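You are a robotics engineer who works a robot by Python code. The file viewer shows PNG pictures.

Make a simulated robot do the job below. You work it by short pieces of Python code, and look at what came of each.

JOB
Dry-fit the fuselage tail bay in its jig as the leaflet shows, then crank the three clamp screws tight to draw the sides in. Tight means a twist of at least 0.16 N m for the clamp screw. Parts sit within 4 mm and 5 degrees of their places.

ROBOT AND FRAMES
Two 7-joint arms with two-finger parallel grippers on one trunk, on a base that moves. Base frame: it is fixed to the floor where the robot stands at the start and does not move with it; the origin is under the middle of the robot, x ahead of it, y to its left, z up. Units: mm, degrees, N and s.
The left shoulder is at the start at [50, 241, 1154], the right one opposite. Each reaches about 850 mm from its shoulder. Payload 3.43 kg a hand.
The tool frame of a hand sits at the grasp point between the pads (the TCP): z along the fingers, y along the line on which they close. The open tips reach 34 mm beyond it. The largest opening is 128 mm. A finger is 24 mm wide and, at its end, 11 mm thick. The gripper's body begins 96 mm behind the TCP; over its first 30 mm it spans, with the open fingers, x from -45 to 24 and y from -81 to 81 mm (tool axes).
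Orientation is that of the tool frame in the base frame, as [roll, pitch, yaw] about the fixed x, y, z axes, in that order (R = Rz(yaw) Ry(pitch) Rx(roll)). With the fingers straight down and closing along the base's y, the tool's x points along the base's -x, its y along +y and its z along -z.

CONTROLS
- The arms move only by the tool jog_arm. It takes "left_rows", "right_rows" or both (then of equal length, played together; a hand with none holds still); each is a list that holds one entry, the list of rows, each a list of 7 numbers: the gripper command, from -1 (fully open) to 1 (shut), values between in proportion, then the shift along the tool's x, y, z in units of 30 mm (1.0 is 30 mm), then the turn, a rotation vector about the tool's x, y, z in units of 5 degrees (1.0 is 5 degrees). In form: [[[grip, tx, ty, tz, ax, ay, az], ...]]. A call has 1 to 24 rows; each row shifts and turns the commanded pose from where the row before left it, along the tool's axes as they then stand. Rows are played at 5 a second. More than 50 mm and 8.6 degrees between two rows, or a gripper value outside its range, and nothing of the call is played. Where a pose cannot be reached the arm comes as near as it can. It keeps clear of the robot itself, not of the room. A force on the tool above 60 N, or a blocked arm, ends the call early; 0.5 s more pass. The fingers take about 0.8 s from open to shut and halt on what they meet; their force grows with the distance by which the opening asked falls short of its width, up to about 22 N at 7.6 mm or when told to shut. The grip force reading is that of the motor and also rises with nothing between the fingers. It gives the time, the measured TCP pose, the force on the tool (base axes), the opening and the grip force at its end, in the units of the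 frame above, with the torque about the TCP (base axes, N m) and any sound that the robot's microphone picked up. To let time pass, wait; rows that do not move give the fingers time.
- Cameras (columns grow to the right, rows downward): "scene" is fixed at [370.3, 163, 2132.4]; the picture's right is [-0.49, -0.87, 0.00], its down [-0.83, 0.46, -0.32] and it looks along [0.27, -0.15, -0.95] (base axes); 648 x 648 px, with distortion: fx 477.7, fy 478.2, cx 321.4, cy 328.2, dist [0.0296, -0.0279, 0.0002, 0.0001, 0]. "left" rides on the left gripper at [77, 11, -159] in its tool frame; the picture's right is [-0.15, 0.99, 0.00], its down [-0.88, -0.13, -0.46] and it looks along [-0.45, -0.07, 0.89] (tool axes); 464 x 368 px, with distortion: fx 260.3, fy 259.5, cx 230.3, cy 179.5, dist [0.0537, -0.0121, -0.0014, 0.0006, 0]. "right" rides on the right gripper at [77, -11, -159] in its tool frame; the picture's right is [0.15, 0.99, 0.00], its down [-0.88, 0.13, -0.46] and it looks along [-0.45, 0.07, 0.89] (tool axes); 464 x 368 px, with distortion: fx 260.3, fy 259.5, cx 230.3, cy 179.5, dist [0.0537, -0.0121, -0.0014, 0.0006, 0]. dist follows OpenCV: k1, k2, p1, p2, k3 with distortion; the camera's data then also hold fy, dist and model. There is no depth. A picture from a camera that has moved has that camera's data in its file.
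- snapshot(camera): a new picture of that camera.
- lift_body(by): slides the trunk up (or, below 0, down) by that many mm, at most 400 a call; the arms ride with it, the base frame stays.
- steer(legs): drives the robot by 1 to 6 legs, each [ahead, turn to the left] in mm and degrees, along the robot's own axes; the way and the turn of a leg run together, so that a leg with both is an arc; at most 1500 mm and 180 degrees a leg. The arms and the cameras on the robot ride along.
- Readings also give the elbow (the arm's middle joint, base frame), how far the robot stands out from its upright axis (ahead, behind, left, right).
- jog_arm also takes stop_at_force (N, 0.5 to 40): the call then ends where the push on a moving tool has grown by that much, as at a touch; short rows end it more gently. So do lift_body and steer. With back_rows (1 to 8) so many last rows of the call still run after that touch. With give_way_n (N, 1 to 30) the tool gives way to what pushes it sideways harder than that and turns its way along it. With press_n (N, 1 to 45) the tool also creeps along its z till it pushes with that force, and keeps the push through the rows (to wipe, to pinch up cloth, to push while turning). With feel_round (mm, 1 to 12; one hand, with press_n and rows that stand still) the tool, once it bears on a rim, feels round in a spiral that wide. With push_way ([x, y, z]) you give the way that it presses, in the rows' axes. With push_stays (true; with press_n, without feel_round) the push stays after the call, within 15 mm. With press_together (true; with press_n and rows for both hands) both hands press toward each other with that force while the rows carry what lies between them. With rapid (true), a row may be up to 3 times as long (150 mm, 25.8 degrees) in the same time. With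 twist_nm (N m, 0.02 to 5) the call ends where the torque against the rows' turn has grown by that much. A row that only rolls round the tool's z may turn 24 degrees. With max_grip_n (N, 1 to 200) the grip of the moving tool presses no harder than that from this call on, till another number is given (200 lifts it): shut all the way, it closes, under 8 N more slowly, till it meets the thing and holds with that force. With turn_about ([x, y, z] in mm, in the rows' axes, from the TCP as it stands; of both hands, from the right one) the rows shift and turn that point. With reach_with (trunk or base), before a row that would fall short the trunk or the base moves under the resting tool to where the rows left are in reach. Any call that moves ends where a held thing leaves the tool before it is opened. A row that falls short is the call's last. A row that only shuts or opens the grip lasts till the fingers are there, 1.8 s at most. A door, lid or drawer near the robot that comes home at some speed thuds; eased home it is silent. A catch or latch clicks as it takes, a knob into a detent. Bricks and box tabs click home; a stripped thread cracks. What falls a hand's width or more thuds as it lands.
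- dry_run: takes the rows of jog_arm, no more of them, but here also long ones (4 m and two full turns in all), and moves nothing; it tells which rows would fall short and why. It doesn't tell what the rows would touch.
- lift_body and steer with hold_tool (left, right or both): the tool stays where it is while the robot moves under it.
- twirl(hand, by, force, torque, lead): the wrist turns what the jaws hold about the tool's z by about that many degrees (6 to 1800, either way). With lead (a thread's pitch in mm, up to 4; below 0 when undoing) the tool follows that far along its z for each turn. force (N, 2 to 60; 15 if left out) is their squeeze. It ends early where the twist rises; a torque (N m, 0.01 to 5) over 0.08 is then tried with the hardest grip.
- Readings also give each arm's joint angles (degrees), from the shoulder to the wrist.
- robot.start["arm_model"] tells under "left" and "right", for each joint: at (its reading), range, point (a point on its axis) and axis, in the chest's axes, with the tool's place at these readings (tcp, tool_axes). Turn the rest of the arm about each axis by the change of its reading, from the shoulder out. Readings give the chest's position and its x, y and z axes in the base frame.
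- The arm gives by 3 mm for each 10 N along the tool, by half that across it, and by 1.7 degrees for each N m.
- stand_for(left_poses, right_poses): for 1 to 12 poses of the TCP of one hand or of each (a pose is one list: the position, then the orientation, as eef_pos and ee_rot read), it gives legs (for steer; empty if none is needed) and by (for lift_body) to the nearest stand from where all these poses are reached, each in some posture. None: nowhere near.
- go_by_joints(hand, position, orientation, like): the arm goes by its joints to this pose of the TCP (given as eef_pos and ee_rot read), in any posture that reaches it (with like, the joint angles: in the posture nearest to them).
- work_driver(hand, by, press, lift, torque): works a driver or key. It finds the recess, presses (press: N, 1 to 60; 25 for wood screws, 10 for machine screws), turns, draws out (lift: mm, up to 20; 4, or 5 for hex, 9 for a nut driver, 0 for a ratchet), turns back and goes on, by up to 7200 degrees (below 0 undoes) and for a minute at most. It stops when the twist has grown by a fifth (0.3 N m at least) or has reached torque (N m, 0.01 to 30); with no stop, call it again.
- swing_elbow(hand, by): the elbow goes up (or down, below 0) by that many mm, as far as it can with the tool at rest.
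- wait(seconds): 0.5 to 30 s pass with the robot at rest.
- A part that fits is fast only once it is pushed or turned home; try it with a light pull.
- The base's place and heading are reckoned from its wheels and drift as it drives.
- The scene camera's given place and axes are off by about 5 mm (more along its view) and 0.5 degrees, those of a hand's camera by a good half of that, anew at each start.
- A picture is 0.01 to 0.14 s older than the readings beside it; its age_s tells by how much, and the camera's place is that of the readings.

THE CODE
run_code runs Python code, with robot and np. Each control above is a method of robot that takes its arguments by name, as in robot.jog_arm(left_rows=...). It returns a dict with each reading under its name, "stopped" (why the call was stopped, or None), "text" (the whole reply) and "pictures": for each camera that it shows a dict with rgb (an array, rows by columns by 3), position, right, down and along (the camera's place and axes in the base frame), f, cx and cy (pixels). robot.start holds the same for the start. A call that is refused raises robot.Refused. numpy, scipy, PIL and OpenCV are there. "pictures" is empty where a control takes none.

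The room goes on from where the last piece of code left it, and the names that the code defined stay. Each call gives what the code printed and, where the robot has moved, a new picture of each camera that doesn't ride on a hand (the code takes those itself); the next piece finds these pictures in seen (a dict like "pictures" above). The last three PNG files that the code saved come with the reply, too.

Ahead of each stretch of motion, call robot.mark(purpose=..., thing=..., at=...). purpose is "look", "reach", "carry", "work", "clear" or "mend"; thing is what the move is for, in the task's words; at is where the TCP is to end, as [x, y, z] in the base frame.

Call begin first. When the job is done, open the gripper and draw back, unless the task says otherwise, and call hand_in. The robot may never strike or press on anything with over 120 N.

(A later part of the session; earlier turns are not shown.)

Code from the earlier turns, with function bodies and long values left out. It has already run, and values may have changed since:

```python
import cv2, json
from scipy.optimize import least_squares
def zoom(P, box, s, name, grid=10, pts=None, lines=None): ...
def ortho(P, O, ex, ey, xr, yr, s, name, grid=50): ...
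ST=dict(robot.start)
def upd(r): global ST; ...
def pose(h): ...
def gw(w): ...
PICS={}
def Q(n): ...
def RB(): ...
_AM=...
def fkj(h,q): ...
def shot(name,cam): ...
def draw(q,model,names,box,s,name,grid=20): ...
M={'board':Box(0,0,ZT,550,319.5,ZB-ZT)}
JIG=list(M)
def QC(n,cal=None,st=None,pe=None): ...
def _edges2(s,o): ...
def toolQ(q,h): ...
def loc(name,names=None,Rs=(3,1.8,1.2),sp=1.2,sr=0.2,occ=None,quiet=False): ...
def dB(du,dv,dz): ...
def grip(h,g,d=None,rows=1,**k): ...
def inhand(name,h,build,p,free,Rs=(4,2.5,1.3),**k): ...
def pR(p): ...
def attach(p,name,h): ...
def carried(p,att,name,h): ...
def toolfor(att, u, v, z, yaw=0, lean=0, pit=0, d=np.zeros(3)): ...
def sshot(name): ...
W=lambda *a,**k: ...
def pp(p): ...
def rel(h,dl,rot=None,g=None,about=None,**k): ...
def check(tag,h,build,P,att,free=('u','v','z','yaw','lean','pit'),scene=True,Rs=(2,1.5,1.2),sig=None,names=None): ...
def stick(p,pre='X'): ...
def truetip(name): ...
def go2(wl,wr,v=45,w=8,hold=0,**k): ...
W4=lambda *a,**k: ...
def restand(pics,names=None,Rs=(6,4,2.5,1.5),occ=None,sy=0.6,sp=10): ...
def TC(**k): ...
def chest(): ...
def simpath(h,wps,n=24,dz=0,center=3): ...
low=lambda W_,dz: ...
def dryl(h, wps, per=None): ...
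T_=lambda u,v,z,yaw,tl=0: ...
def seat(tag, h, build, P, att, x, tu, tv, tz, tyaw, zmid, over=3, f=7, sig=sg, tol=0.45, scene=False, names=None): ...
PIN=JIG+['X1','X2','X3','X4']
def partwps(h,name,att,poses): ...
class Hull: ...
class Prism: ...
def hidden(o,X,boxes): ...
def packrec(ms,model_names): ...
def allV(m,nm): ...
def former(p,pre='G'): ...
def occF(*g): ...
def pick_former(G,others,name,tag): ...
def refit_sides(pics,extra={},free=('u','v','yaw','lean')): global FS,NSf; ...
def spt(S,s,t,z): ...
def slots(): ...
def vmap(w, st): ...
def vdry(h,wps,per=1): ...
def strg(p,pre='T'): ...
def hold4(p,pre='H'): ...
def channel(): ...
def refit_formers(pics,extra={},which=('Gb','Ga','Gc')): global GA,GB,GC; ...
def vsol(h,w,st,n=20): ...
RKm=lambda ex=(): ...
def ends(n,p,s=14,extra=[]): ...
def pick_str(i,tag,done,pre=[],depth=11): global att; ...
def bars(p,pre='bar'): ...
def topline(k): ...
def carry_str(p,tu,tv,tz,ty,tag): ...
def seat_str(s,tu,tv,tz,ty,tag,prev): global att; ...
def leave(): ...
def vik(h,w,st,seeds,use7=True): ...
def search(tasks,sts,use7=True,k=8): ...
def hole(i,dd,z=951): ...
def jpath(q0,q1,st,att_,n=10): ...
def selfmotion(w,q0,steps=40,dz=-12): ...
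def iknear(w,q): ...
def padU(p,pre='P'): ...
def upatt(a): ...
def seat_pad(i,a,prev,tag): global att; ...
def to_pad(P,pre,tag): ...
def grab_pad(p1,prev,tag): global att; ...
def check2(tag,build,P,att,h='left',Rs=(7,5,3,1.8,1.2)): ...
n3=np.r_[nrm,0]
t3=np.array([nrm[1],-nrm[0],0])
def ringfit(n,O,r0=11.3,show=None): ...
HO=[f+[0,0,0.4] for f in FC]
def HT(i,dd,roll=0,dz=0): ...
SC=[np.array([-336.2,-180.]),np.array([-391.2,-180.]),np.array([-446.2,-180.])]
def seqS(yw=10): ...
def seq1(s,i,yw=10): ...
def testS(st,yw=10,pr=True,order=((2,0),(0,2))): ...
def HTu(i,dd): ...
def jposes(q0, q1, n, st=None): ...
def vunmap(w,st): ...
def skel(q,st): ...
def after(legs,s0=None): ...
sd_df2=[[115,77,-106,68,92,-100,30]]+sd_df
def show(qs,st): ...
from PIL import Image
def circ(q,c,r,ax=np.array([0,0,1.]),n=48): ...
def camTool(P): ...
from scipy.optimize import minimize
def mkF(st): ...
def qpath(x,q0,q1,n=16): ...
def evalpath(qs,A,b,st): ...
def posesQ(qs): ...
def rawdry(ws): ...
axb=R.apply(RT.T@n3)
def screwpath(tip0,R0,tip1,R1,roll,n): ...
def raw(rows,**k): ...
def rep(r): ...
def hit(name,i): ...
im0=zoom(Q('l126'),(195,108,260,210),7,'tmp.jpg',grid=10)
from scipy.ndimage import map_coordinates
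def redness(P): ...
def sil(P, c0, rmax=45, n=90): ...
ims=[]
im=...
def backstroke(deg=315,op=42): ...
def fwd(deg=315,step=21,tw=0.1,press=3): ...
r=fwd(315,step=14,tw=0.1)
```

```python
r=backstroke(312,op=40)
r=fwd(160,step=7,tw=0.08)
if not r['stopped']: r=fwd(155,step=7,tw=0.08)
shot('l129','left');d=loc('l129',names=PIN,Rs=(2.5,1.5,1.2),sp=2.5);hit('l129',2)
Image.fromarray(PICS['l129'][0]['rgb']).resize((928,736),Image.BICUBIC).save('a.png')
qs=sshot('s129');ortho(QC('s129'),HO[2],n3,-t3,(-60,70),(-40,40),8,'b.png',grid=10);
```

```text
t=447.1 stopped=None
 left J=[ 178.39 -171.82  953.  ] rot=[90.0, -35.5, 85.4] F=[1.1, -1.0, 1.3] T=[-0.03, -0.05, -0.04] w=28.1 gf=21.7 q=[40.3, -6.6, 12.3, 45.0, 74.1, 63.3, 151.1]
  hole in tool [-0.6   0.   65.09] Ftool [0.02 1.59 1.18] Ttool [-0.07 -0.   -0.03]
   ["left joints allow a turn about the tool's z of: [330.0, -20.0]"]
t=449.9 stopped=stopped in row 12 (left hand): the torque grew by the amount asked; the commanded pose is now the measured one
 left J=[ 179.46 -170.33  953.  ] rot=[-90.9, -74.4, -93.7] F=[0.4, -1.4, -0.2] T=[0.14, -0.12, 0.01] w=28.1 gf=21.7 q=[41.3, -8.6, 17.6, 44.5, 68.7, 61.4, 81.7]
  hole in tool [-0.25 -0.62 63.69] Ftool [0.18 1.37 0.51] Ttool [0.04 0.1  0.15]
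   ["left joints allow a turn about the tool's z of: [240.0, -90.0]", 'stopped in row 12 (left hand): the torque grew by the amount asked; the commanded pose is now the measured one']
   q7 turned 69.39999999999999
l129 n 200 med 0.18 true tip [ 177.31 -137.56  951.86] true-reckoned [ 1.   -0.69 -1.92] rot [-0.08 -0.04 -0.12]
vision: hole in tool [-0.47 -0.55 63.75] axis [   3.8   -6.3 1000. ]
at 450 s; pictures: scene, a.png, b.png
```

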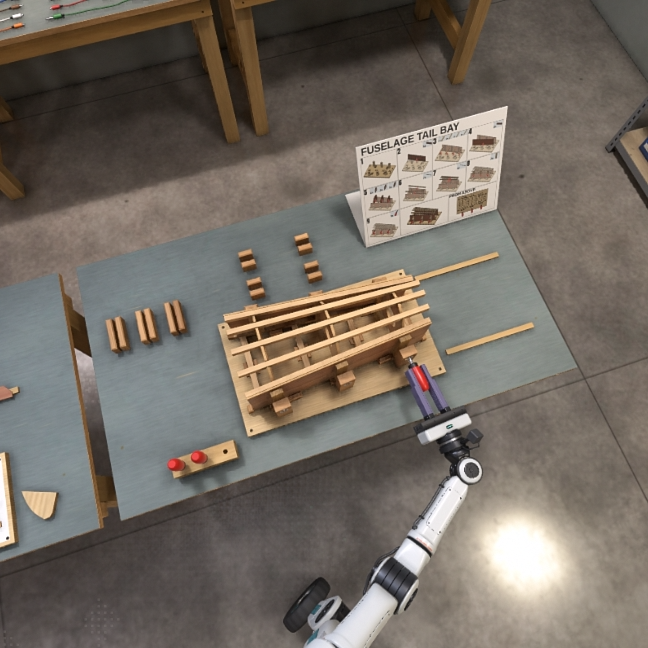

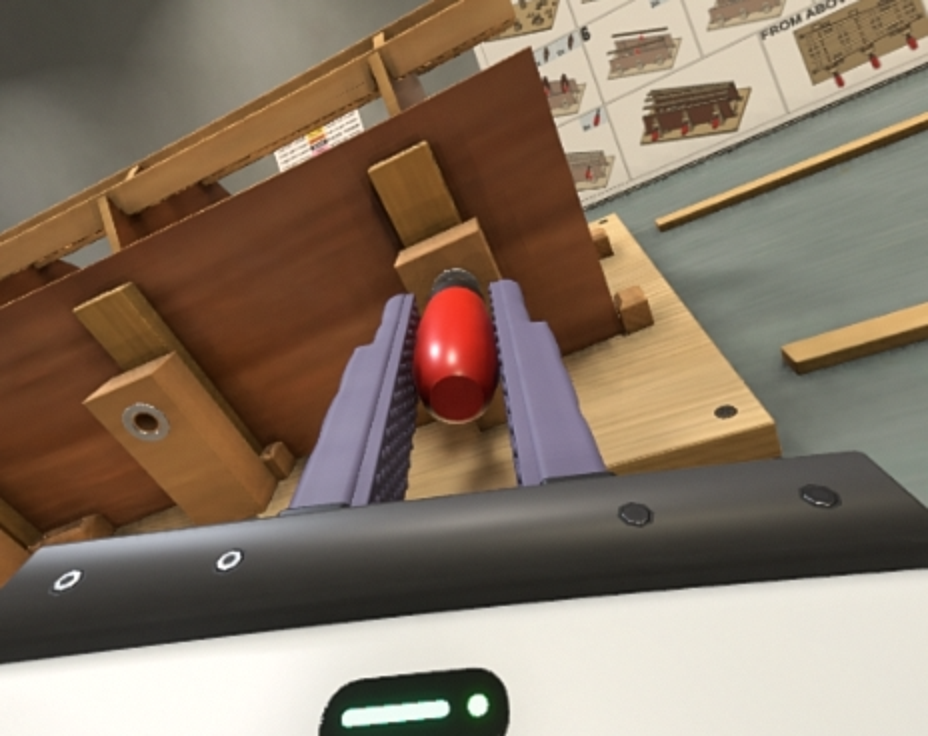

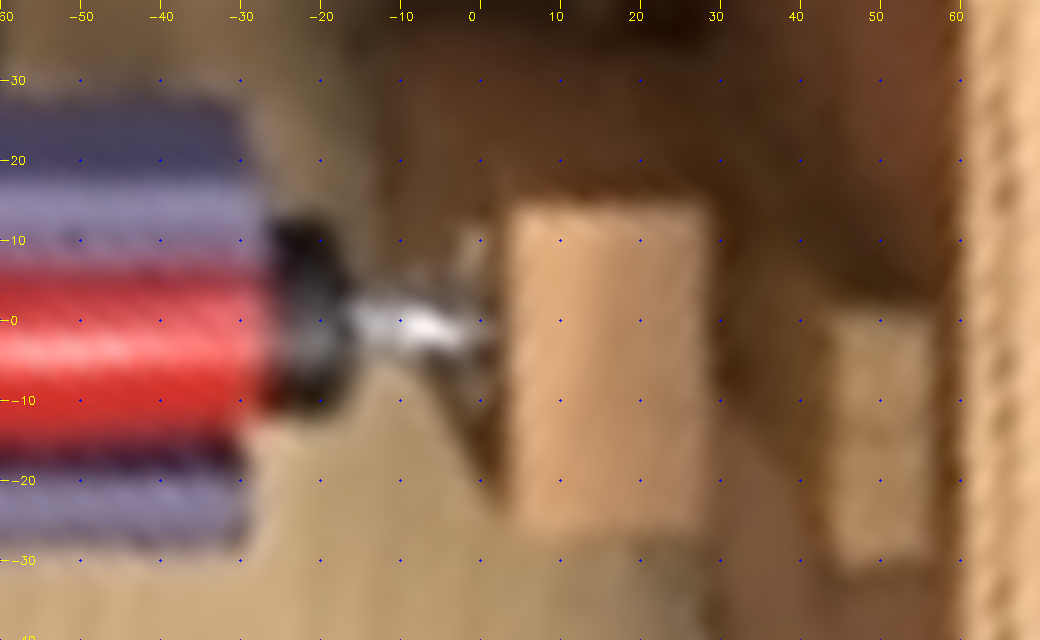

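```python
for k,bx in M.items():
    V=bx.geo();c=V.mean(0)
    if k in JIG and not(k in PIN): continue
    print(k,np.round(c,1),'u',np.round([V[:,0].min(),V[:,0].max()],1),'v',np.round([V[:,1].min(),V[:,1].max()],1),'z',np.round([V[:,2].min(),V[:,2].max()],1),'n3 from post',np.round([((V-HO[2])@n3).min(),((V-HO[2])@n3).max()],1))
draw(QC('l129'),M,list(M),(0,0,340,260),4,'a.png')
qs=QC('s129');draw(qs,M,list(M),(210,255,450,440),5,'b.png');zoom(qs,(210,255,450,440),5,'c.png');
```

```text
board [  0.    0.  866.9] u [-275.  275.] v [-159.8  159.8] z [858.2 875.7] n3 from post [-60.4 305.9]
c4b [232.1   9.8 878.7] u [227.  237.2] v [-10.2  29.8] z [875.7 881.7] n3 from post [ 91.9 132.7]
c4a [204.4   9.8 878.7] u [199.3 209.5] v [-10.2  29.8] z [875.7 881.7] n3 from post [ 94.3 135.1]
c3b [ 88.7   9.8 878.7] u [83.7 93.8] v [-10.2  29.8] z [875.7 881.7] n3 from post [104.4 145.2]
c3a [ 61.1   9.8 878.7] u [56.  66.1] v [-10.2  29.8] z [875.7 881.7] n3 from post [106.8 147.6]
c2b [-61.1   9.8 878.7] u [-66.1 -56. ] v [-10.2  29.8] z [875.7 881.7] n3 from post [117.4 158.2]
c2a [-88.7   9.8 878.7] u [-93.8 -83.7] v [-10.2  29.8] z [875.7 881.7] n3 from post [119.8 160.6]
c1b [-204.5    9.8  878.7] u [-209.5 -199.4] v [-10.2  29.8] z [875.7 881.7] n3 from post [129.9 170.7]
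c1a [-232.1    9.8  878.7] u [-237.2 -227.1] v [-10.2  29.8] z [875.7 881.7] n3 from post [132.3 173.1]
f1 [-170.2  127.8  948. ] u [-189.4 -150.9] v [112.4 143.3] z [875.7 985.5] n3 from post [248.1 281.8]
f2 [ -0.3 113.  948. ] u [-19.6  18.9] v [ 97.5 128.4] z [875.7 985.5] n3 from post [218.5 252.2]
f3 [169.5  98.1 948. ] u [150.3 188.8] v [ 82.7 113.6] z [875.7 985.5] n3 from post [188.9 222.6]
n1 [-167.  -125.8  924.4] u [-187.9 -146. ] v [-139.4 -112.1] z [875.7 973.1] n3 from post [ 0.1 24. ]
n2 [   3.1 -110.9  924.4] u [-17.8  24. ] v [-124.5  -97.2] z [875.7 973.1] n3 from post [ 0.1 24. ]
n3 [173.2 -96.  924.4] u [152.2 194.1] v [-109.7  -82.4] z [875.7 973.1] n3 from post [ 0. 24.]
foL [-127.3  119.5  887.2] u [-145.8 -108.9] v [109.2 129.7] z [875.7 893.9] n3 from post [241.2 264.5]
fiL [-130.3   85.7  882.3] u [-148.6 -112. ] v [77.1 94.4] z [875.7 886.6] n3 from post [209.4 229.6]
niL [-130.3  -65.6  882.1] u [-148.5 -112. ] v [-73.7 -57.4] z [875.7 886.3] n3 from post [62.1 75.4]
noL [-127.2 -100.3  887.2] u [-145.6 -108.9] v [-109.1  -91.4] z [875.7 893.9] n3 from post [26.6 41.3]
foR [129.3  97.  887.2] u [110.9 147.7] v [ 86.8 107.2] z [875.7 893.9] n3 from post [196.5 219.8]
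fiR [126.3  63.3 882.3] u [108.  144.6] v [54.6 71.9] z [875.7 886.6] n3 from post [164.7 184.9]
niR [126.3 -43.2 882.1] u [108.1 144.6] v [-51.3 -35. ] z [875.7 886.3] n3 from post [62.1 75.4]
noR [129.4 -77.8 887.2] u [111.  147.7] v [-86.7 -68.9] z [875.7 893.9] n3 from post [26.6 41.3]
fsL [-248.7  114.7  887.4] u [-257.  -240.4] v [104.4 125. ] z [875.7 894.3] n3 from post [247.9 269.5]
nsL [-248.7  -94.9  887.4] u [-257.  -240.4] v [-105.2  -84.6] z [875.7 894.3] n3 from post [40.2 59.6]
fsR [248.7  71.2 887.4] u [240.4 257. ] v [60.9 81.5] z [875.7 894.3] n3 from post [161.2 182.9]
nsR [248.7 -51.4 887.4] u [240.4 257. ] v [-61.7 -41.1] z [875.7 894.3] n3 from post [40.2 59.6]
g1a [-193.  -107.2  887.8] u [-198.6 -187.4] v [-114.7  -99.8] z [875.7 894.6] n3 from post [25.7 39.8]
g1b [-147.3 -103.2  887.8] u [-152.9 -141.7] v [-110.7  -95.8] z [875.7 894.6] n3 from post [25.7 39.8]
g2a [-22.8 -92.4 887.8] u [-28.4 -17.2] v [-99.8 -84.9] z [875.7 894.6] n3 from post [25.7 39.8]
g2b [ 22.9 -88.4 887.8] u [17.3 28.5] v [-95.8 -80.9] z [875.7 894.6] n3 from post [25.7 39.8]
g3a [147.4 -77.5 887.8] u [141.8 153. ] v [-84.9 -70. ] z [875.7 894.6] n3 from post [25.7 39.8]
g3b [193.1 -73.5 887.8] u [187.5 198.7] v [-80.9 -66. ] z [875.7 894.6] n3 from post [25.7 39.8]
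Fp [  0.8  97.  950.9] u [-238.5  240.1] v [ 74. 120.] z [ 875.6 1026.1] n3 from post [175.5 263.1]
Fl [  0.2  88.9 883.7] u [-239.5  239.8] v [ 62.2 115.6] z [875.6 891.9] n3 from post [163.9 258.7]
Fg00 [-179.8  104.6  971.1] u [-185.1 -174.5] v [ 97.9 111.2] z [ 891.6 1011.6] n3 from post [235.6 249.6]
Fg01 [-159.9  102.9  971.1] u [-165.2 -154.6] v [ 96.2 109.5] z [ 891.6 1011.7] n3 from post [232.1 246.1]
Fg10 [ -9.8  89.8 971.2] u [-15.1  -4.6] v [83.1 96.4] z [ 891.7 1011.7] n3 from post [206. 220.]
Fg11 [ 10.1  88.1 971.2] u [ 4.8 15.4] v [81.4 94.7] z [ 891.7 1011.7] n3 from post [202.6 216.6]
Fg20 [160.1  75.1 971.3] u [154.8 165.4] v [68.4 81.7] z [ 891.8 1011.8] n3 from post [176.5 190.5]
Fg21 [180.   73.3 971.3] u [174.8 185.3] v [66.6 79.9] z [ 891.8 1011.8] n3 from post [173.1 187. ]
X2 [-75.2  10.9 882.9] u [-83.2 -67.2] v [-67.3  89. ] z [875.7 890.2] n3 from post [ 61.6 218.7]
X4 [218.4   9.6 882.7] u [210.2 226.6] v [-43.3  62.5] z [875.7 889.7] n3 from post [ 59.9 166.6]
X3 [ 74.9   9.4 882.7] u [66.7 83.1] v [-55.7  74.5] z [875.7 889.7] n3 from post [ 60.1 191.1]
X1 [-218.     8.7  882.7] u [-226.2 -209.8] v [-82.1  99.5] z [875.7 889.7] n3 from post [ 59.3 241.5]
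Np [ -0.1 -78.3 950.8] u [-239.4  239.2] v [-101.   -55.6] z [ 875.7 1026. ] n3 from post [42.3 47.2]
Nl [ -0.8 -70.5 883.7] u [-240.4  238.8] v [-96.9 -44. ] z [875.7 891.7] n3 from post [46.3 58.9]
Ng00 [179.1 -54.7 971.2] u [173.9 184.4] v [-61.3 -48.2] z [ 891.7 1011.7] n3 from post [46.4 58.8]
Ng01 [159.2 -56.4 971.2] u [153.9 164.4] v [-63.  -49.9] z [ 891.7 1011.7] n3 from post [46.4 58.8]
Ng10 [  9.1 -69.3 971.2] u [ 3.9 14.4] v [-75.9 -62.8] z [ 891.7 1011.7] n3 from post [46.7 59. ]
Ng11 [-10.8 -71.1 971.2] u [-16.   -5.5] v [-77.6 -64.5] z [ 891.7 1011.7] n3 from post [46.7 59. ]
Ng20 [-160.8  -84.   971.2] u [-166.1 -155.6] v [-90.5 -77.4] z [ 891.7 1011.7] n3 from post [46.9 59.3]
Ng21 [-180.8  -85.7  971.2] u [-186.  -175.5] v [-92.2 -79.1] z [ 891.7 1011.7] n3 from post [47.  59.3]
Gb [-170.1    7.7 1025.2] u [-173.5 -166.5] v [-91.6 107. ] z [ 891.5 1063.1] n3 from post [ 46.  244.4]
Ga [  -0.7    9.7 1025.2] u [-4.3  2.5] v [-74.6  93.9] z [ 891.5 1063.1] n3 from post [ 48.2 216.7]
Gc [ 169.8    9.7 1025.2] u [166.5 173.7] v [-59.5  79. ] z [ 891.5 1063.1] n3 from post [ 48.3 186.9]
TF [  -0.2   88.2 1013.5] u [-239.8  239.5] v [ 61.5 114.9] z [1010.1 1025.1] n3 from post [163.2 258. ]
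TN [  -1.3  -68.4 1013.9] u [-240.9  238.3] v [-95.9 -40.9] z [1010.5 1025.5] n3 from post [48.1 61.4]
TA [  -0.3   52.4 1043.8] u [-240.4  239.8] v [37.3 67.5] z [1040.5 1055.5] n3 from post [139.  210.9]
TB [  -0.3  -33.3 1043.7] u [-240.3  239.7] v [-51.8 -14.8] z [1040.3 1055.3] n3 from post [ 74.7 104.5]
TC [  -1.1    9.3 1053.9] u [-241.1  239. ] v [ 2.1 16.4] z [1050.5 1065.5] n3 from post [105.9 158.2]
P1 [-169.9 -102.5  942.8] u [-185.1 -154.7] v [-110.4  -94.6] z [ 875.6 1010.1] n3 from post [28.8 42.1]
P3 [168.3 -71.7 942.8] u [152.9 183.7] v [-79.3 -64.1] z [ 875.6 1010.1] n3 from post [30.4 43. ]
P2 [ -0.2 -86.7 942.8] u [-15.4  15. ] v [-94.  -79.4] z [ 875.7 1010. ] n3 from post [30.3 42.5]
at 450 s; pictures: a.png, b.png, c.png
```

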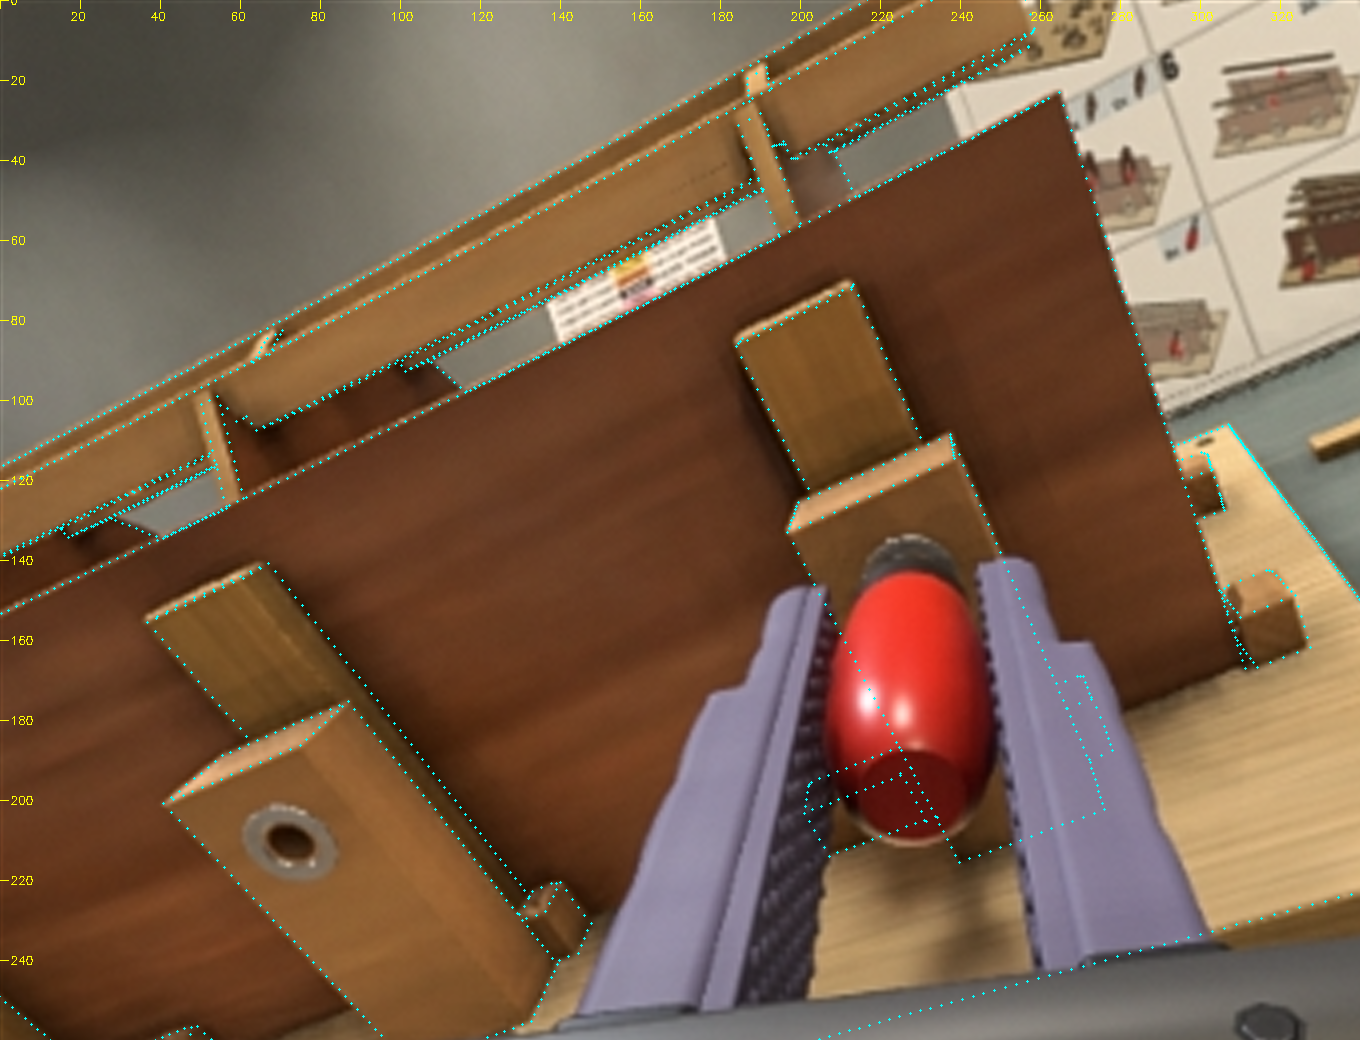

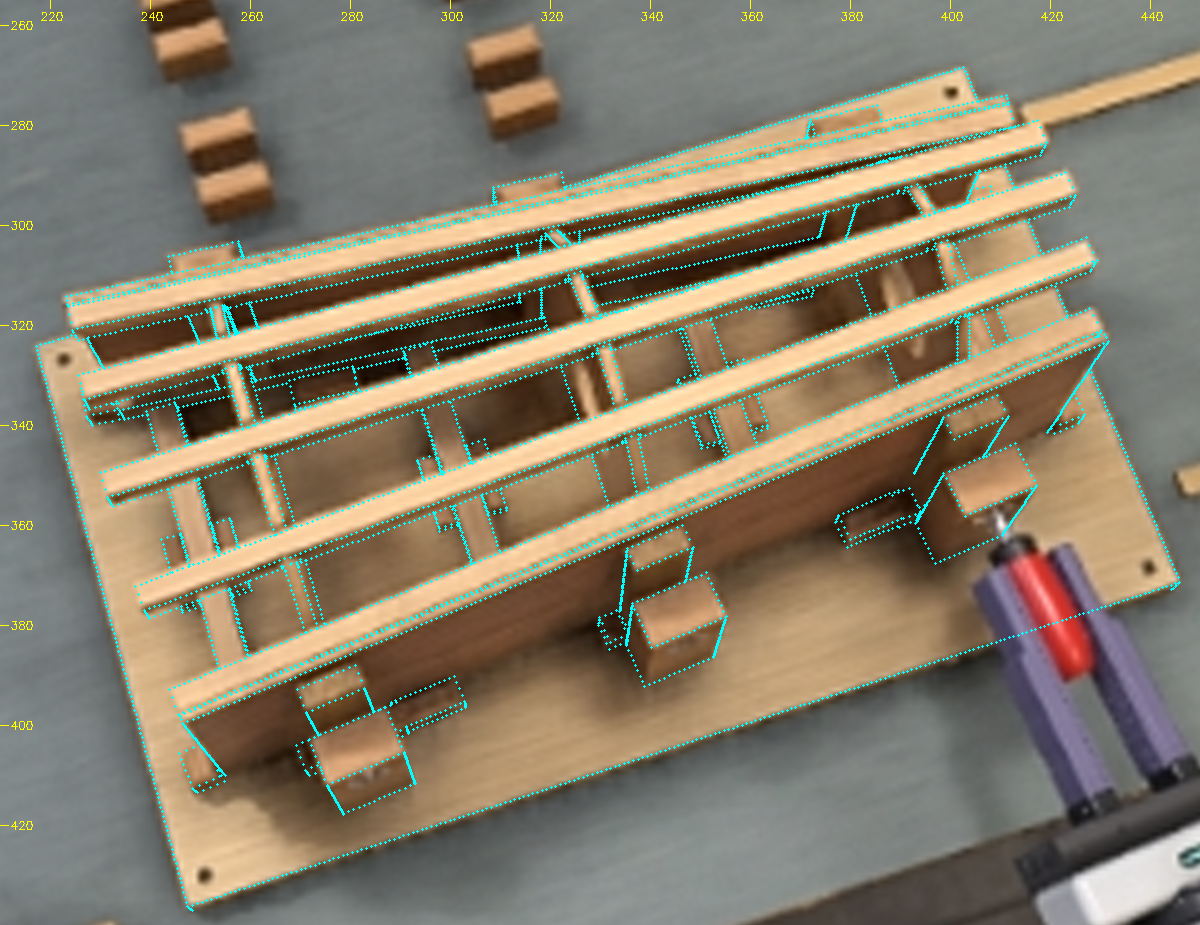

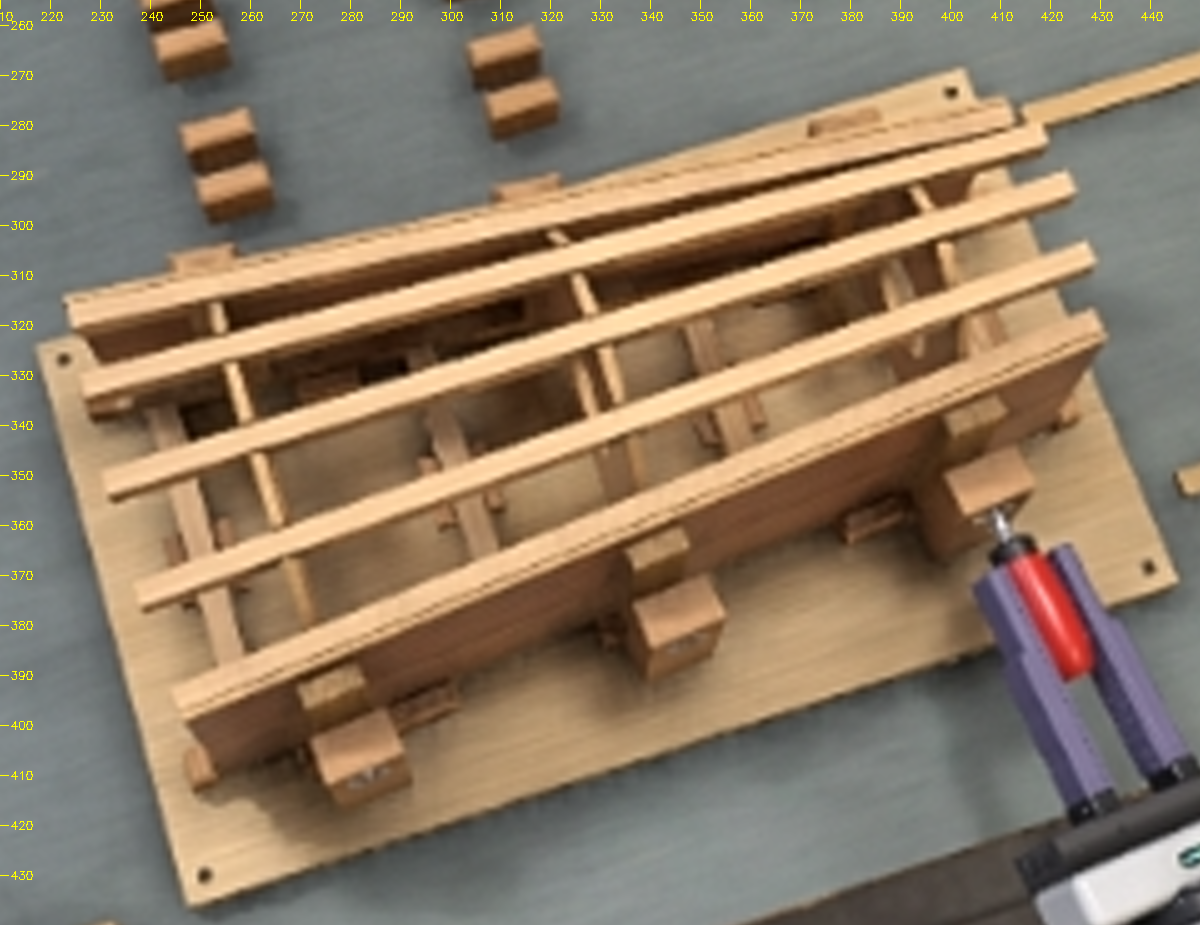

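```python
def tz(): 
    p,R=pose('left');return R.inv().apply(ST['left_ft_torque'])[2]
r=upd(robot.wait(seconds=0.5));rep(r);t0_=tz()
q7=ST['left_joint angles'][6];R0=pose('left')[1]
r=raw([[1,0,0,0,0,0,1/5]]*24,twist_nm=float(max(0.22+t0_,0.1)))
print('turned',np.degrees((R0.inv()*pose('left')[1]).as_rotvec()),tz())
```

```text
t=450.4 stopped=None
 left J=[ 179.46 -170.33  953.  ] rot=[-90.9, -74.4, -93.7] F=[-0.7, -0.9, -0.7] T=[0.12, -0.07, 0.0] w=28.1 gf=21.8 q=[41.3, -8.6, 17.6, 44.5, 68.7, 61.4, 81.7]
  hole in tool [-0.25 -0.62 63.69] Ftool [-0.42  1.11 -0.62] Ttool [0.02 0.06 0.12]
   []
t=456.4 stopped=stopped in row 24 (left hand): the torque grew by the amount asked; the commanded pose is now the measured one
 left J=[ 179.64 -170.2   952.8 ] rot=[-90.7, -52.6, -93.8] F=[0.2, -1.3, 1.4] T=[0.11, -0.09, -0.04] w=28.1 gf=22.2 q=[41.7, -9.3, 19.6, 44.2, 66.8, 60.9, 60.2]
  hole in tool [-0.12 -0.69 63.57] Ftool [1.89 0.17 0.29] Ttool [0.02 0.09 0.12]
   ["left joints allow a turn about the tool's z of: [210.0, -110.0]", 'stopped in row 24 (left hand): the torque grew by the amount asked; the commanded pose is now the measured one']
turned [ 0.11 -0.26 21.8 ] 0.11681179759227338
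at 456 s; pictures: scene
```

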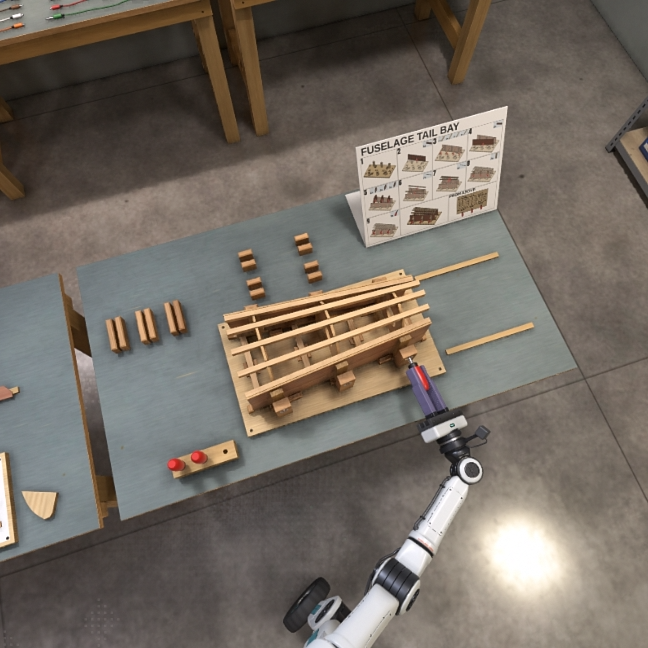

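```python
R0=pose('left')[1]
r=raw([[1,0,0,0,0,0,1/5]]*3)
print('turned',np.degrees((R0.inv()*pose('left')[1]).as_rotvec()),tz())
```

```text
t=457.2 stopped=None
 left J=[ 179.64 -170.2   952.7 ] rot=[-90.9, -50.9, -93.1] F=[0.2, -0.3, -0.2] T=[-0.41, 0.01, 0.05] w=28.2 gf=21.8 q=[42.0, -9.4, 20.0, 44.1, 66.8, 61.0, 58.2]
  hole in tool [ 0.45 -0.37 63.57] Ftool [0.03 0.35 0.22] Ttool [ 0.05 -0.02 -0.41]
   ["left joints allow a turn about the tool's z of: [210.0, -110.0]"]
turned [ 0.35 -0.46  1.69] -0.41023700674117175
at 457 s; pictures: scene
```

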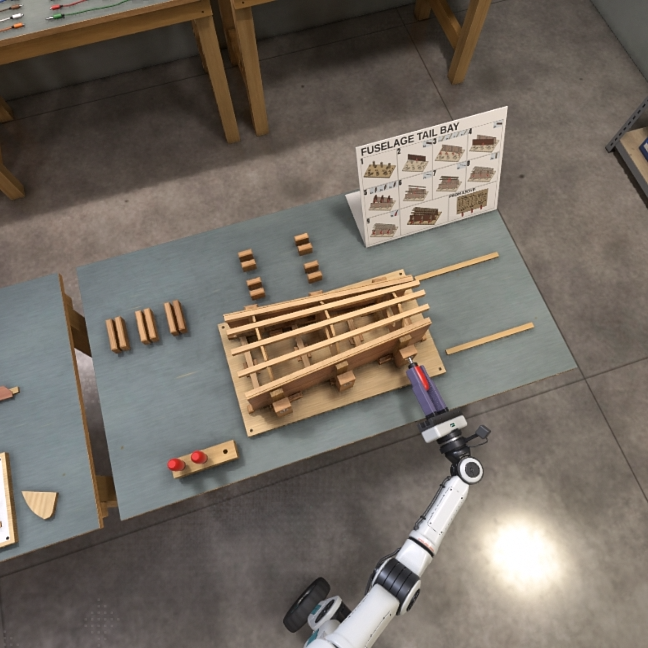

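```python
st=tuple(RB())+(0,);A_,b_=mkF(st)
p,R=pose('left');qn=np.array(ST['left_joint angles'])
wb=(p-85*axb,R);qb,e=iknear(wb,qn);print(qb.round(),e)
def line(qa,qb,n=10):
    P0=fkj('left',qa)[0];P1=fkj('left',qb)[0];dv=0;u_=(P1-P0)/np.linalg.norm(P1-P0)
    for a in np.linspace(0,1,n+1):
        q=qa+(qb-qa)*a;P,Ro,pts,_=fkj('left',q);x=P-P0;t=np.clip(x@u_,0,np.linalg.norm(P1-P0));dv=np.linalg.norm(x-t*u_)
        tp=A_@P+b_;R_=A_@Ro;print(q.round(),'tip',(tp+34*R_[:,2]).round(),'z',R_[:,2].round(2),'cam',(tp+R_@[77,11,-159]).round(),'wr',(A_@pts[5]+b_).round(),'el',(A_@pts[3]+b_).round(),'dev',round(dv))
for yw in (65,90):
    s_,qe,_=vik('left',T_(*SC[1],1020,yw),st,sd_df2,False);print(yw,s_);line(qb,qe)
```

```text
[34. -7. -7. 54. 88. 78. 52.] 3.624970419613279e-13
65 20.864366716976434
[34. -7. -7. 54. 88. 78. 52.] tip [ 184. -221.  952.] z [-0.09  1.   -0.01] cam [ 258. -407. 1007.] wr [ 209. -490.  955.] el [ -77. -580.  981.] dev 0
[ 38.   6. -14.  58.  89.  60.  56.] tip [ 238. -151. 1060.] z [0.17 0.95 0.24] cam [ 256. -358. 1067.] wr [ 191. -409.  995.] el [ -91. -512.  993.] dev 131
[ 42.  18. -20.  61.  90.  43.  60.] tip [ 280. -123. 1154.] z [0.43 0.8  0.41] cam [ 242. -324. 1116.] wr [ 163. -339. 1042.] el [-116. -449. 1018.] dev 228
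[ 46.  31. -27.  64.  91.  26.  64.] tip [ 305. -117. 1210.] z [0.66 0.6  0.44] cam [ 215. -296. 1151.] wr [ 125. -280. 1091.] el [-149. -397. 1052.] dev 286
[ 51.  44. -34.  67.  92.   9.  68.] tip [ 305. -113. 1222.] z [0.84 0.44 0.31] cam [ 175. -268. 1174.] wr [  78. -231. 1138.] el [-192. -357. 1093.] dev 302
[ 55.  57. -41.  71.  93.  -8.  73.] tip [ 271.  -96. 1198.] z [0.93 0.36 0.06] cam [ 119. -237. 1188.] wr [  20. -192. 1183.] el [-242. -332. 1135.] dev 290
[ 59.  70. -47.  74.  93. -25.  77.] tip [ 194.  -67. 1154.] z [ 0.9   0.36 -0.25] cam [  48. -209. 1197.] wr [ -48. -164. 1222.] el [-298. -324. 1176.] dev 263
[ 63.  83. -54.  77.  94. -43.  81.] tip [  74.  -42. 1106.] z [ 0.74  0.39 -0.55] cam [ -37. -187. 1205.] wr [-126. -146. 1255.] el [-357. -334. 1212.] dev 229
[ 68.  96. -61.  80.  95. -60.  85.] tip [ -80.  -42. 1064.] z [ 0.49  0.37 -0.79] cam [-132. -179. 1212.] wr [-211. -142. 1278.] el [-415. -359. 1240.] dev 182
[ 72. 109. -68.  83.  96. -77.  89.] tip [-244.  -87. 1035.] z [ 0.21  0.24 -0.95] cam [-231. -190. 1215.] wr [-301. -153. 1291.] el [-469. -400. 1258.] dev 108
[ 76. 122. -74.  87.  97. -94.  93.] tip [-391. -180. 1020.] z [-0.  0. -1.] cam [-326. -222. 1213.] wr [-391. -180. 1290.] el [-515. -453. 1266.] dev 0
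90 20.446989746063394
[34. -7. -7. 54. 88. 78. 52.] tip [ 184. -221.  952.] z [-0.09  1.   -0.01] cam [ 258. -407. 1007.] wr [ 209. -490.  955.] el [ -77. -580.  981.] dev 0
[ 38.   6. -14.  58.  89.  60.  59.] tip [ 239. -151. 1061.] z [0.18 0.95 0.24] cam [ 254. -359. 1070.] wr [ 191. -409.  996.] el [ -91. -512.  994.] dev 132
[ 42.  18. -20.  61.  90.  43.  65.] tip [ 281. -123. 1155.] z [0.43 0.8  0.42] cam [ 238. -324. 1122.] wr [ 164. -339. 1043.] el [-115. -449. 1019.] dev 230
[ 47.  31. -27.  64.  91.  26.  72.] tip [ 306. -118. 1212.] z [0.67 0.6  0.44] cam [ 210. -296. 1161.] wr [ 126. -280. 1092.] el [-148. -396. 1053.] dev 288
[ 51.  44. -34.  67.  91.   9.  78.] tip [ 306. -114. 1225.] z [0.84 0.44 0.31] cam [ 170. -267. 1188.] wr [  78. -232. 1141.] el [-191. -357. 1093.] dev 304
[ 55.  57. -41.  71.  92.  -8.  85.] tip [ 272.  -97. 1201.] z [0.93 0.35 0.06] cam [ 118. -237. 1207.] wr [  20. -193. 1185.] el [-241. -332. 1136.] dev 292
[ 60.  70. -48.  74.  93. -26.  92.] tip [ 195.  -68. 1157.] z [ 0.9   0.36 -0.25] cam [  53. -206. 1219.] wr [ -48. -164. 1225.] el [-298. -324. 1177.] dev 265
[ 64.  83. -54.  77.  94. -43.  98.] tip [  74.  -42. 1108.] z [ 0.74  0.39 -0.55] cam [ -26. -180. 1227.] wr [-125. -146. 1257.] el [-357. -333. 1212.] dev 231
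[ 68.  96. -61.  80.  95. -60. 105.] tip [ -80.  -42. 1066.] z [ 0.49  0.37 -0.79] cam [-116. -165. 1230.] wr [-211. -142. 1280.] el [-415. -359. 1240.] dev 184
[ 73. 109. -68.  83.  96. -77. 112.] tip [-244.  -86. 1036.] z [ 0.21  0.25 -0.95] cam [-215. -167. 1226.] wr [-301. -153. 1292.] el [-469. -400. 1257.] dev 109
[ 77. 122. -75.  87.  97. -95. 118.] tip [-391. -180. 1020.] z [-0.  0. -1.] cam [-314. -191. 1213.] wr [-391. -180. 1290.] el [-515. -453. 1264.] dev 0
at 457 s; pictures: none, as the robot has not moved
```

```python
OBST=[(HO[2]-90*n3,HO[2]),(np.r_[SC[1],900],np.r_[SC[1],970]),(np.r_[SC[2],900],np.r_[SC[2],970])]
def segd(X,a,b):
    t=np.clip((X-a)@(b-a)/((b-a)@(b-a)),0,1);return np.linalg.norm(X-a-t*(b-a))
def evalpath2(qs,A,b,st,held=False,skip=(0,-1)):
    rg=_AM['left'][5];cost=0;pen=0;prev=None;L=0;ang=0
    hd=np.radians(st[2]);fw=np.array([np.cos(hd),np.sin(hd)]);lf=np.array([-np.sin(hd),np.cos(hd)])
    for k,q in enumerate(qs):
        P,Ro,pts,_=fkj('left',q);tp=A@P+b;R_=A@Ro;wr=A@pts[5]+b
        if 0<k<len(qs)-1:
            for X,mg in((tp+(97 if held else 34)*R_[:,2],35 if held else 55),(tp-20*R_[:,2],60),(tp-110*R_[:,2],110),(tp+R_@[90,11,-159],55)):
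                dj=np.sqrt(max(-140-X[1]+0.087*(X[0]+166),0)**2+max(X[2]-1067,0)**2+max(abs(X[0])-260,0)**2)
                dt=np.hypot(max(-256-X[1],0),max(X[2]-876,0))
                pen+=max(mg-dj,0)**2+max(mg-dt,0)**2+sum(max(mg+5-segd(X,*o),0)**2 for o in OBST)
        w=wr[:2]-st[:2];cl=np.hypot(max(w@fw-165,0),max(abs(w@lf)-190,0));pen+=max(120-cl,0)**2
        pen+=(np.maximum(15-np.minimum(q-rg[:,0],rg[:,1]-q),0)**2).sum()+max(q[3]-128,0)**2
        if prev is not None:
            dl=np.linalg.norm(tp-prev[0]);da=np.degrees(np.arccos(np.clip((np.trace(R_@prev[1].T)-1)/2,-1,1)));L+=dl;ang+=da
            cost+=(dl/45)**2+(da/8)**2+0.25*(np.linalg.norm(q-prev[2])/10)**2
        prev=(tp,R_,q)
    return cost+0.02*pen,L,ang,pen
for yw in (20,65,110):
    s_,qe,_=vik('left',T_(*SC[1],1020,yw),st,sd_df2,False)
    S=minimize(lambda x:evalpath2(qpath(x*10,qb,qe,12),A_,b_,st)[0],np.zeros(14),method='BFGS',options=dict(maxiter=40,gtol=0.02))
    qs=qpath(S.x*10,qb,qe,12);print(yw,np.round(evalpath2(qs,A_,b_,st)));show(qs,st)
    if yw==65: xr=S.x*10;qe65=qe
```

```text
20 [ 77. 643. 157.   6.]
[34. -7. -7. 54. 88. 78. 52.] tip [ 184. -221.  952.] screwtip [ 179. -161.  951.] z [-0.09  1.   -0.01] wr [ 209. -490.  955.] el [ -77. -580.  981.]
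[ 30.  10. -21.  70. 105.  82.  48.] tip [ 145. -179.  998.] screwtip [ 141. -119. 1003.] z [-0.06  1.    0.08] wr [ 161. -447.  978.] el [-132. -512.  968.]
[ 27.  27. -35.  85. 120.  84.  44.] tip [ 133. -174. 1010.] screwtip [ 140. -115. 1016.] z [0.11 0.99 0.1 ] wr [ 104. -441.  982.] el [-197. -449.  980.]
[ 25.  45. -48.  98. 134.  82.  43.] tip [ 121. -182.  993.] screwtip [ 141. -126.  997.] z [0.33 0.94 0.06] wr [  33. -437.  977.] el [-261. -395. 1020.]
[ 24.  63. -58. 109. 143.  75.  44.] tip [  93. -186.  970.] screwtip [ 124. -134.  967.] z [ 0.51  0.86 -0.05] wr [ -46. -418.  983.] el [-321. -356. 1088.]
[ 26.  83. -66. 117. 148.  60.  48.] tip [  52. -182.  964.] screwtip [  91. -138.  953.] z [ 0.65  0.74 -0.19] wr [-123. -382. 1015.] el [-373. -343. 1176.]
[ 30. 101. -72. 122. 148.  40.  54.] tip [   3. -181.  975.] screwtip [  46. -144.  954.] z [ 0.71  0.61 -0.35] wr [-190. -346. 1068.] el [-418. -363. 1263.]
[ 36. 117. -76. 123. 145.  17.  59.] tip [ -53. -189.  991.] screwtip [ -10. -160.  960.] z [ 0.71  0.48 -0.51] wr [-246. -319. 1128.] el [-454. -407. 1327.]
[ 43. 128. -77. 121. 139.  -7.  63.] tip [-116. -202. 1001.] screwtip [ -77. -180.  961.] z [ 0.65  0.36 -0.67] wr [-292. -299. 1181.] el [-482. -453. 1355.]
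[ 50. 132. -78. 116. 131. -30.  63.] tip [-182. -208. 1003.] screwtip [-150. -193.  955.] z [ 0.54  0.25 -0.8 ] wr [-328. -277. 1220.] el [-504. -481. 1352.]
[ 58. 132. -77. 108. 121. -52.  59.] tip [-253. -201. 1002.] screwtip [-230. -191.  947.] z [ 0.38  0.17 -0.91] wr [-354. -248. 1248.] el [-517. -487. 1330.]
[ 67. 128. -76.  97. 109. -73.  54.] tip [-324. -187. 1006.] screwtip [-313. -181.  947.] z [ 0.18  0.1  -0.98] wr [-374. -214. 1270.] el [-521. -475. 1299.]
[ 75. 122. -74.  87.  98. -94.  48.] tip [-391. -180. 1020.] screwtip [-391. -180.  960.] z [ 0. -0. -1.] wr [-391. -180. 1290.] el [-515. -454. 1269.]
65 [ 72. 634. 141.  18.]
[34. -7. -7. 54. 88. 78. 52.] tip [ 184. -221.  952.] screwtip [ 179. -161.  951.] z [-0.09  1.   -0.01] wr [ 209. -490.  955.] el [ -77. -580.  981.]
[ 29.   9. -21.  71. 107.  83.  50.] tip [ 135. -180.  987.] screwtip [ 130. -120.  989.] z [-0.09  1.    0.03] wr [ 159. -449.  979.] el [-134. -514.  966.]
[ 26.  26. -34.  87. 124.  87.  50.] tip [ 118. -176.  993.] screwtip [ 122. -116.  994.] z [0.06 1.   0.02] wr [ 101. -446.  986.] el [-199. -453.  977.]
[ 23.  44. -46. 100. 138.  87.  52.] tip [ 102. -188.  975.] screwtip [ 118. -130.  973.] z [ 0.26  0.96 -0.03] wr [  30. -448.  982.] el [-264. -399. 1016.]
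[ 23.  63. -57. 112. 147.  80.  57.] tip [  71. -193.  956.] screwtip [  98. -140.  949.] z [ 0.45  0.89 -0.11] wr [ -49. -433.  986.] el [-323. -358. 1085.]
[ 25.  83. -67. 120. 151.  66.  65.] tip [  30. -187.  955.] screwtip [  65. -140.  942.] z [ 0.59  0.78 -0.22] wr [-129. -398. 1014.] el [-375. -344. 1177.]
[ 30. 102. -74. 124. 149.  46.  76.] tip [ -20. -183.  968.] screwtip [  20. -143.  947.] z [ 0.67  0.66 -0.35] wr [-200. -361. 1063.] el [-420. -365. 1268.]
[ 36. 118. -79. 126. 144.  22.  86.] tip [ -78. -189.  982.] screwtip [ -37. -157.  951.] z [ 0.68  0.53 -0.51] wr [-260. -333. 1120.] el [-457. -413. 1333.]
[ 43. 130. -82. 123. 136.  -3.  94.] tip [-143. -201.  988.] screwtip [-106. -176.  948.] z [ 0.62  0.41 -0.67] wr [-310. -312. 1170.] el [-486. -462. 1360.]
[ 51. 134. -82. 117. 128. -27.  98.] tip [-209. -208.  986.] screwtip [-179. -191.  937.] z [ 0.5   0.29 -0.82] wr [-344. -287. 1206.] el [-508. -491. 1355.]
[ 59. 133. -81. 108. 118. -50.  98.] tip [-275. -202.  986.] screwtip [-255. -191.  931.] z [ 0.34  0.19 -0.92] wr [-367. -254. 1234.] el [-521. -494. 1330.]
[ 68. 129. -78.  98. 108. -72.  96.] tip [-337. -187.  997.] screwtip [-327. -180.  938.] z [ 0.16  0.11 -0.98] wr [-380. -217. 1262.] el [-524. -479. 1297.]
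[ 76. 122. -74.  87.  97. -94.  93.] tip [-391. -180. 1020.] screwtip [-391. -180.  960.] z [ 0. -0. -1.] wr [-391. -180. 1290.] el [-515. -453. 1266.]
110 [ 87. 723. 155.  82.]
[34. -7. -7. 54. 88. 78. 52.] tip [ 184. -221.  952.] screwtip [ 179. -161.  951.] z [-0.09  1.   -0.01] wr [ 209. -490.  955.] el [ -77. -580.  981.]
[ 31.   7. -20.  69. 103.  80.  53.] tip [ 164. -189. 1007.] screwtip [ 162. -129. 1012.] z [-0.03  1.    0.08] wr [ 173. -458.  986.] el [-121. -521.  970.]
[ 29.  22. -33.  84. 117.  81.  55.] tip [ 163. -187. 1032.] screwtip [ 171. -128. 1039.] z [0.14 0.98 0.12] wr [ 125. -452. 1000.] el [-174. -464.  977.]
[ 27.  39. -43.  96. 129.  78.  60.] tip [ 160. -192. 1033.] screwtip [ 182. -136. 1040.] z [0.36 0.93 0.11] wr [  64. -443. 1002.] el [-235. -408. 1009.]
[ 26.  58. -51. 107. 140.  70.  69.] tip [ 140. -187. 1032.] screwtip [ 173. -137. 1036.] z [0.55 0.83 0.06] wr [  -8. -412. 1016.] el [-300. -362. 1071.]
[ 27.  80. -54. 116. 147.  56.  81.] tip [ 105. -171. 1055.] screwtip [ 147. -128. 1054.] z [ 0.7   0.72 -0.02] wr [ -83. -365. 1061.] el [-363. -341. 1167.]
[ 30. 102. -55. 121. 151.  37.  96.] tip [  64. -164. 1098.] screwtip [ 111. -128. 1090.] z [ 0.79  0.6  -0.13] wr [-149. -326. 1134.] el [-415. -362. 1270.]
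[ 34. 120. -55. 123. 151.  15. 111.] tip [  15. -173. 1137.] screwtip [  64. -143. 1120.] z [ 0.82  0.5  -0.29] wr [-205. -307. 1216.] el [-451. -417. 1351.]
[ 40. 134. -56. 121. 147.  -8. 124.] tip [ -49. -184. 1155.] screwtip [  -3. -158. 1126.] z [ 0.76  0.43 -0.48] wr [-255. -300. 1284.] el [-477. -475. 1388.]
[ 47. 138. -59. 116. 138. -31. 132.] tip [-129. -185. 1145.] screwtip [ -90. -162. 1105.] z [ 0.65  0.38 -0.66] wr [-303. -288. 1323.] el [-500. -507. 1382.]
[ 57. 137. -63. 108. 126. -53. 136.] tip [-220. -178. 1110.] screwtip [-192. -159. 1061.] z [ 0.47  0.31 -0.82] wr [-348. -262. 1332.] el [-520. -509. 1350.]
[ 67. 130. -69.  98. 112. -74. 138.] tip [-312. -173. 1060.] screwtip [-296. -162. 1003.] z [ 0.26  0.19 -0.95] wr [-381. -224. 1316.] el [-526. -487. 1305.]
[ 78. 122. -75.  87.  96. -95. 138.] tip [-391. -180. 1020.] screwtip [-391. -180.  960.] z [ 0. -0. -1.] wr [-391. -180. 1290.] el [-515. -453. 1262.]
at 457 s; pictures: none, as the robot has not moved
```

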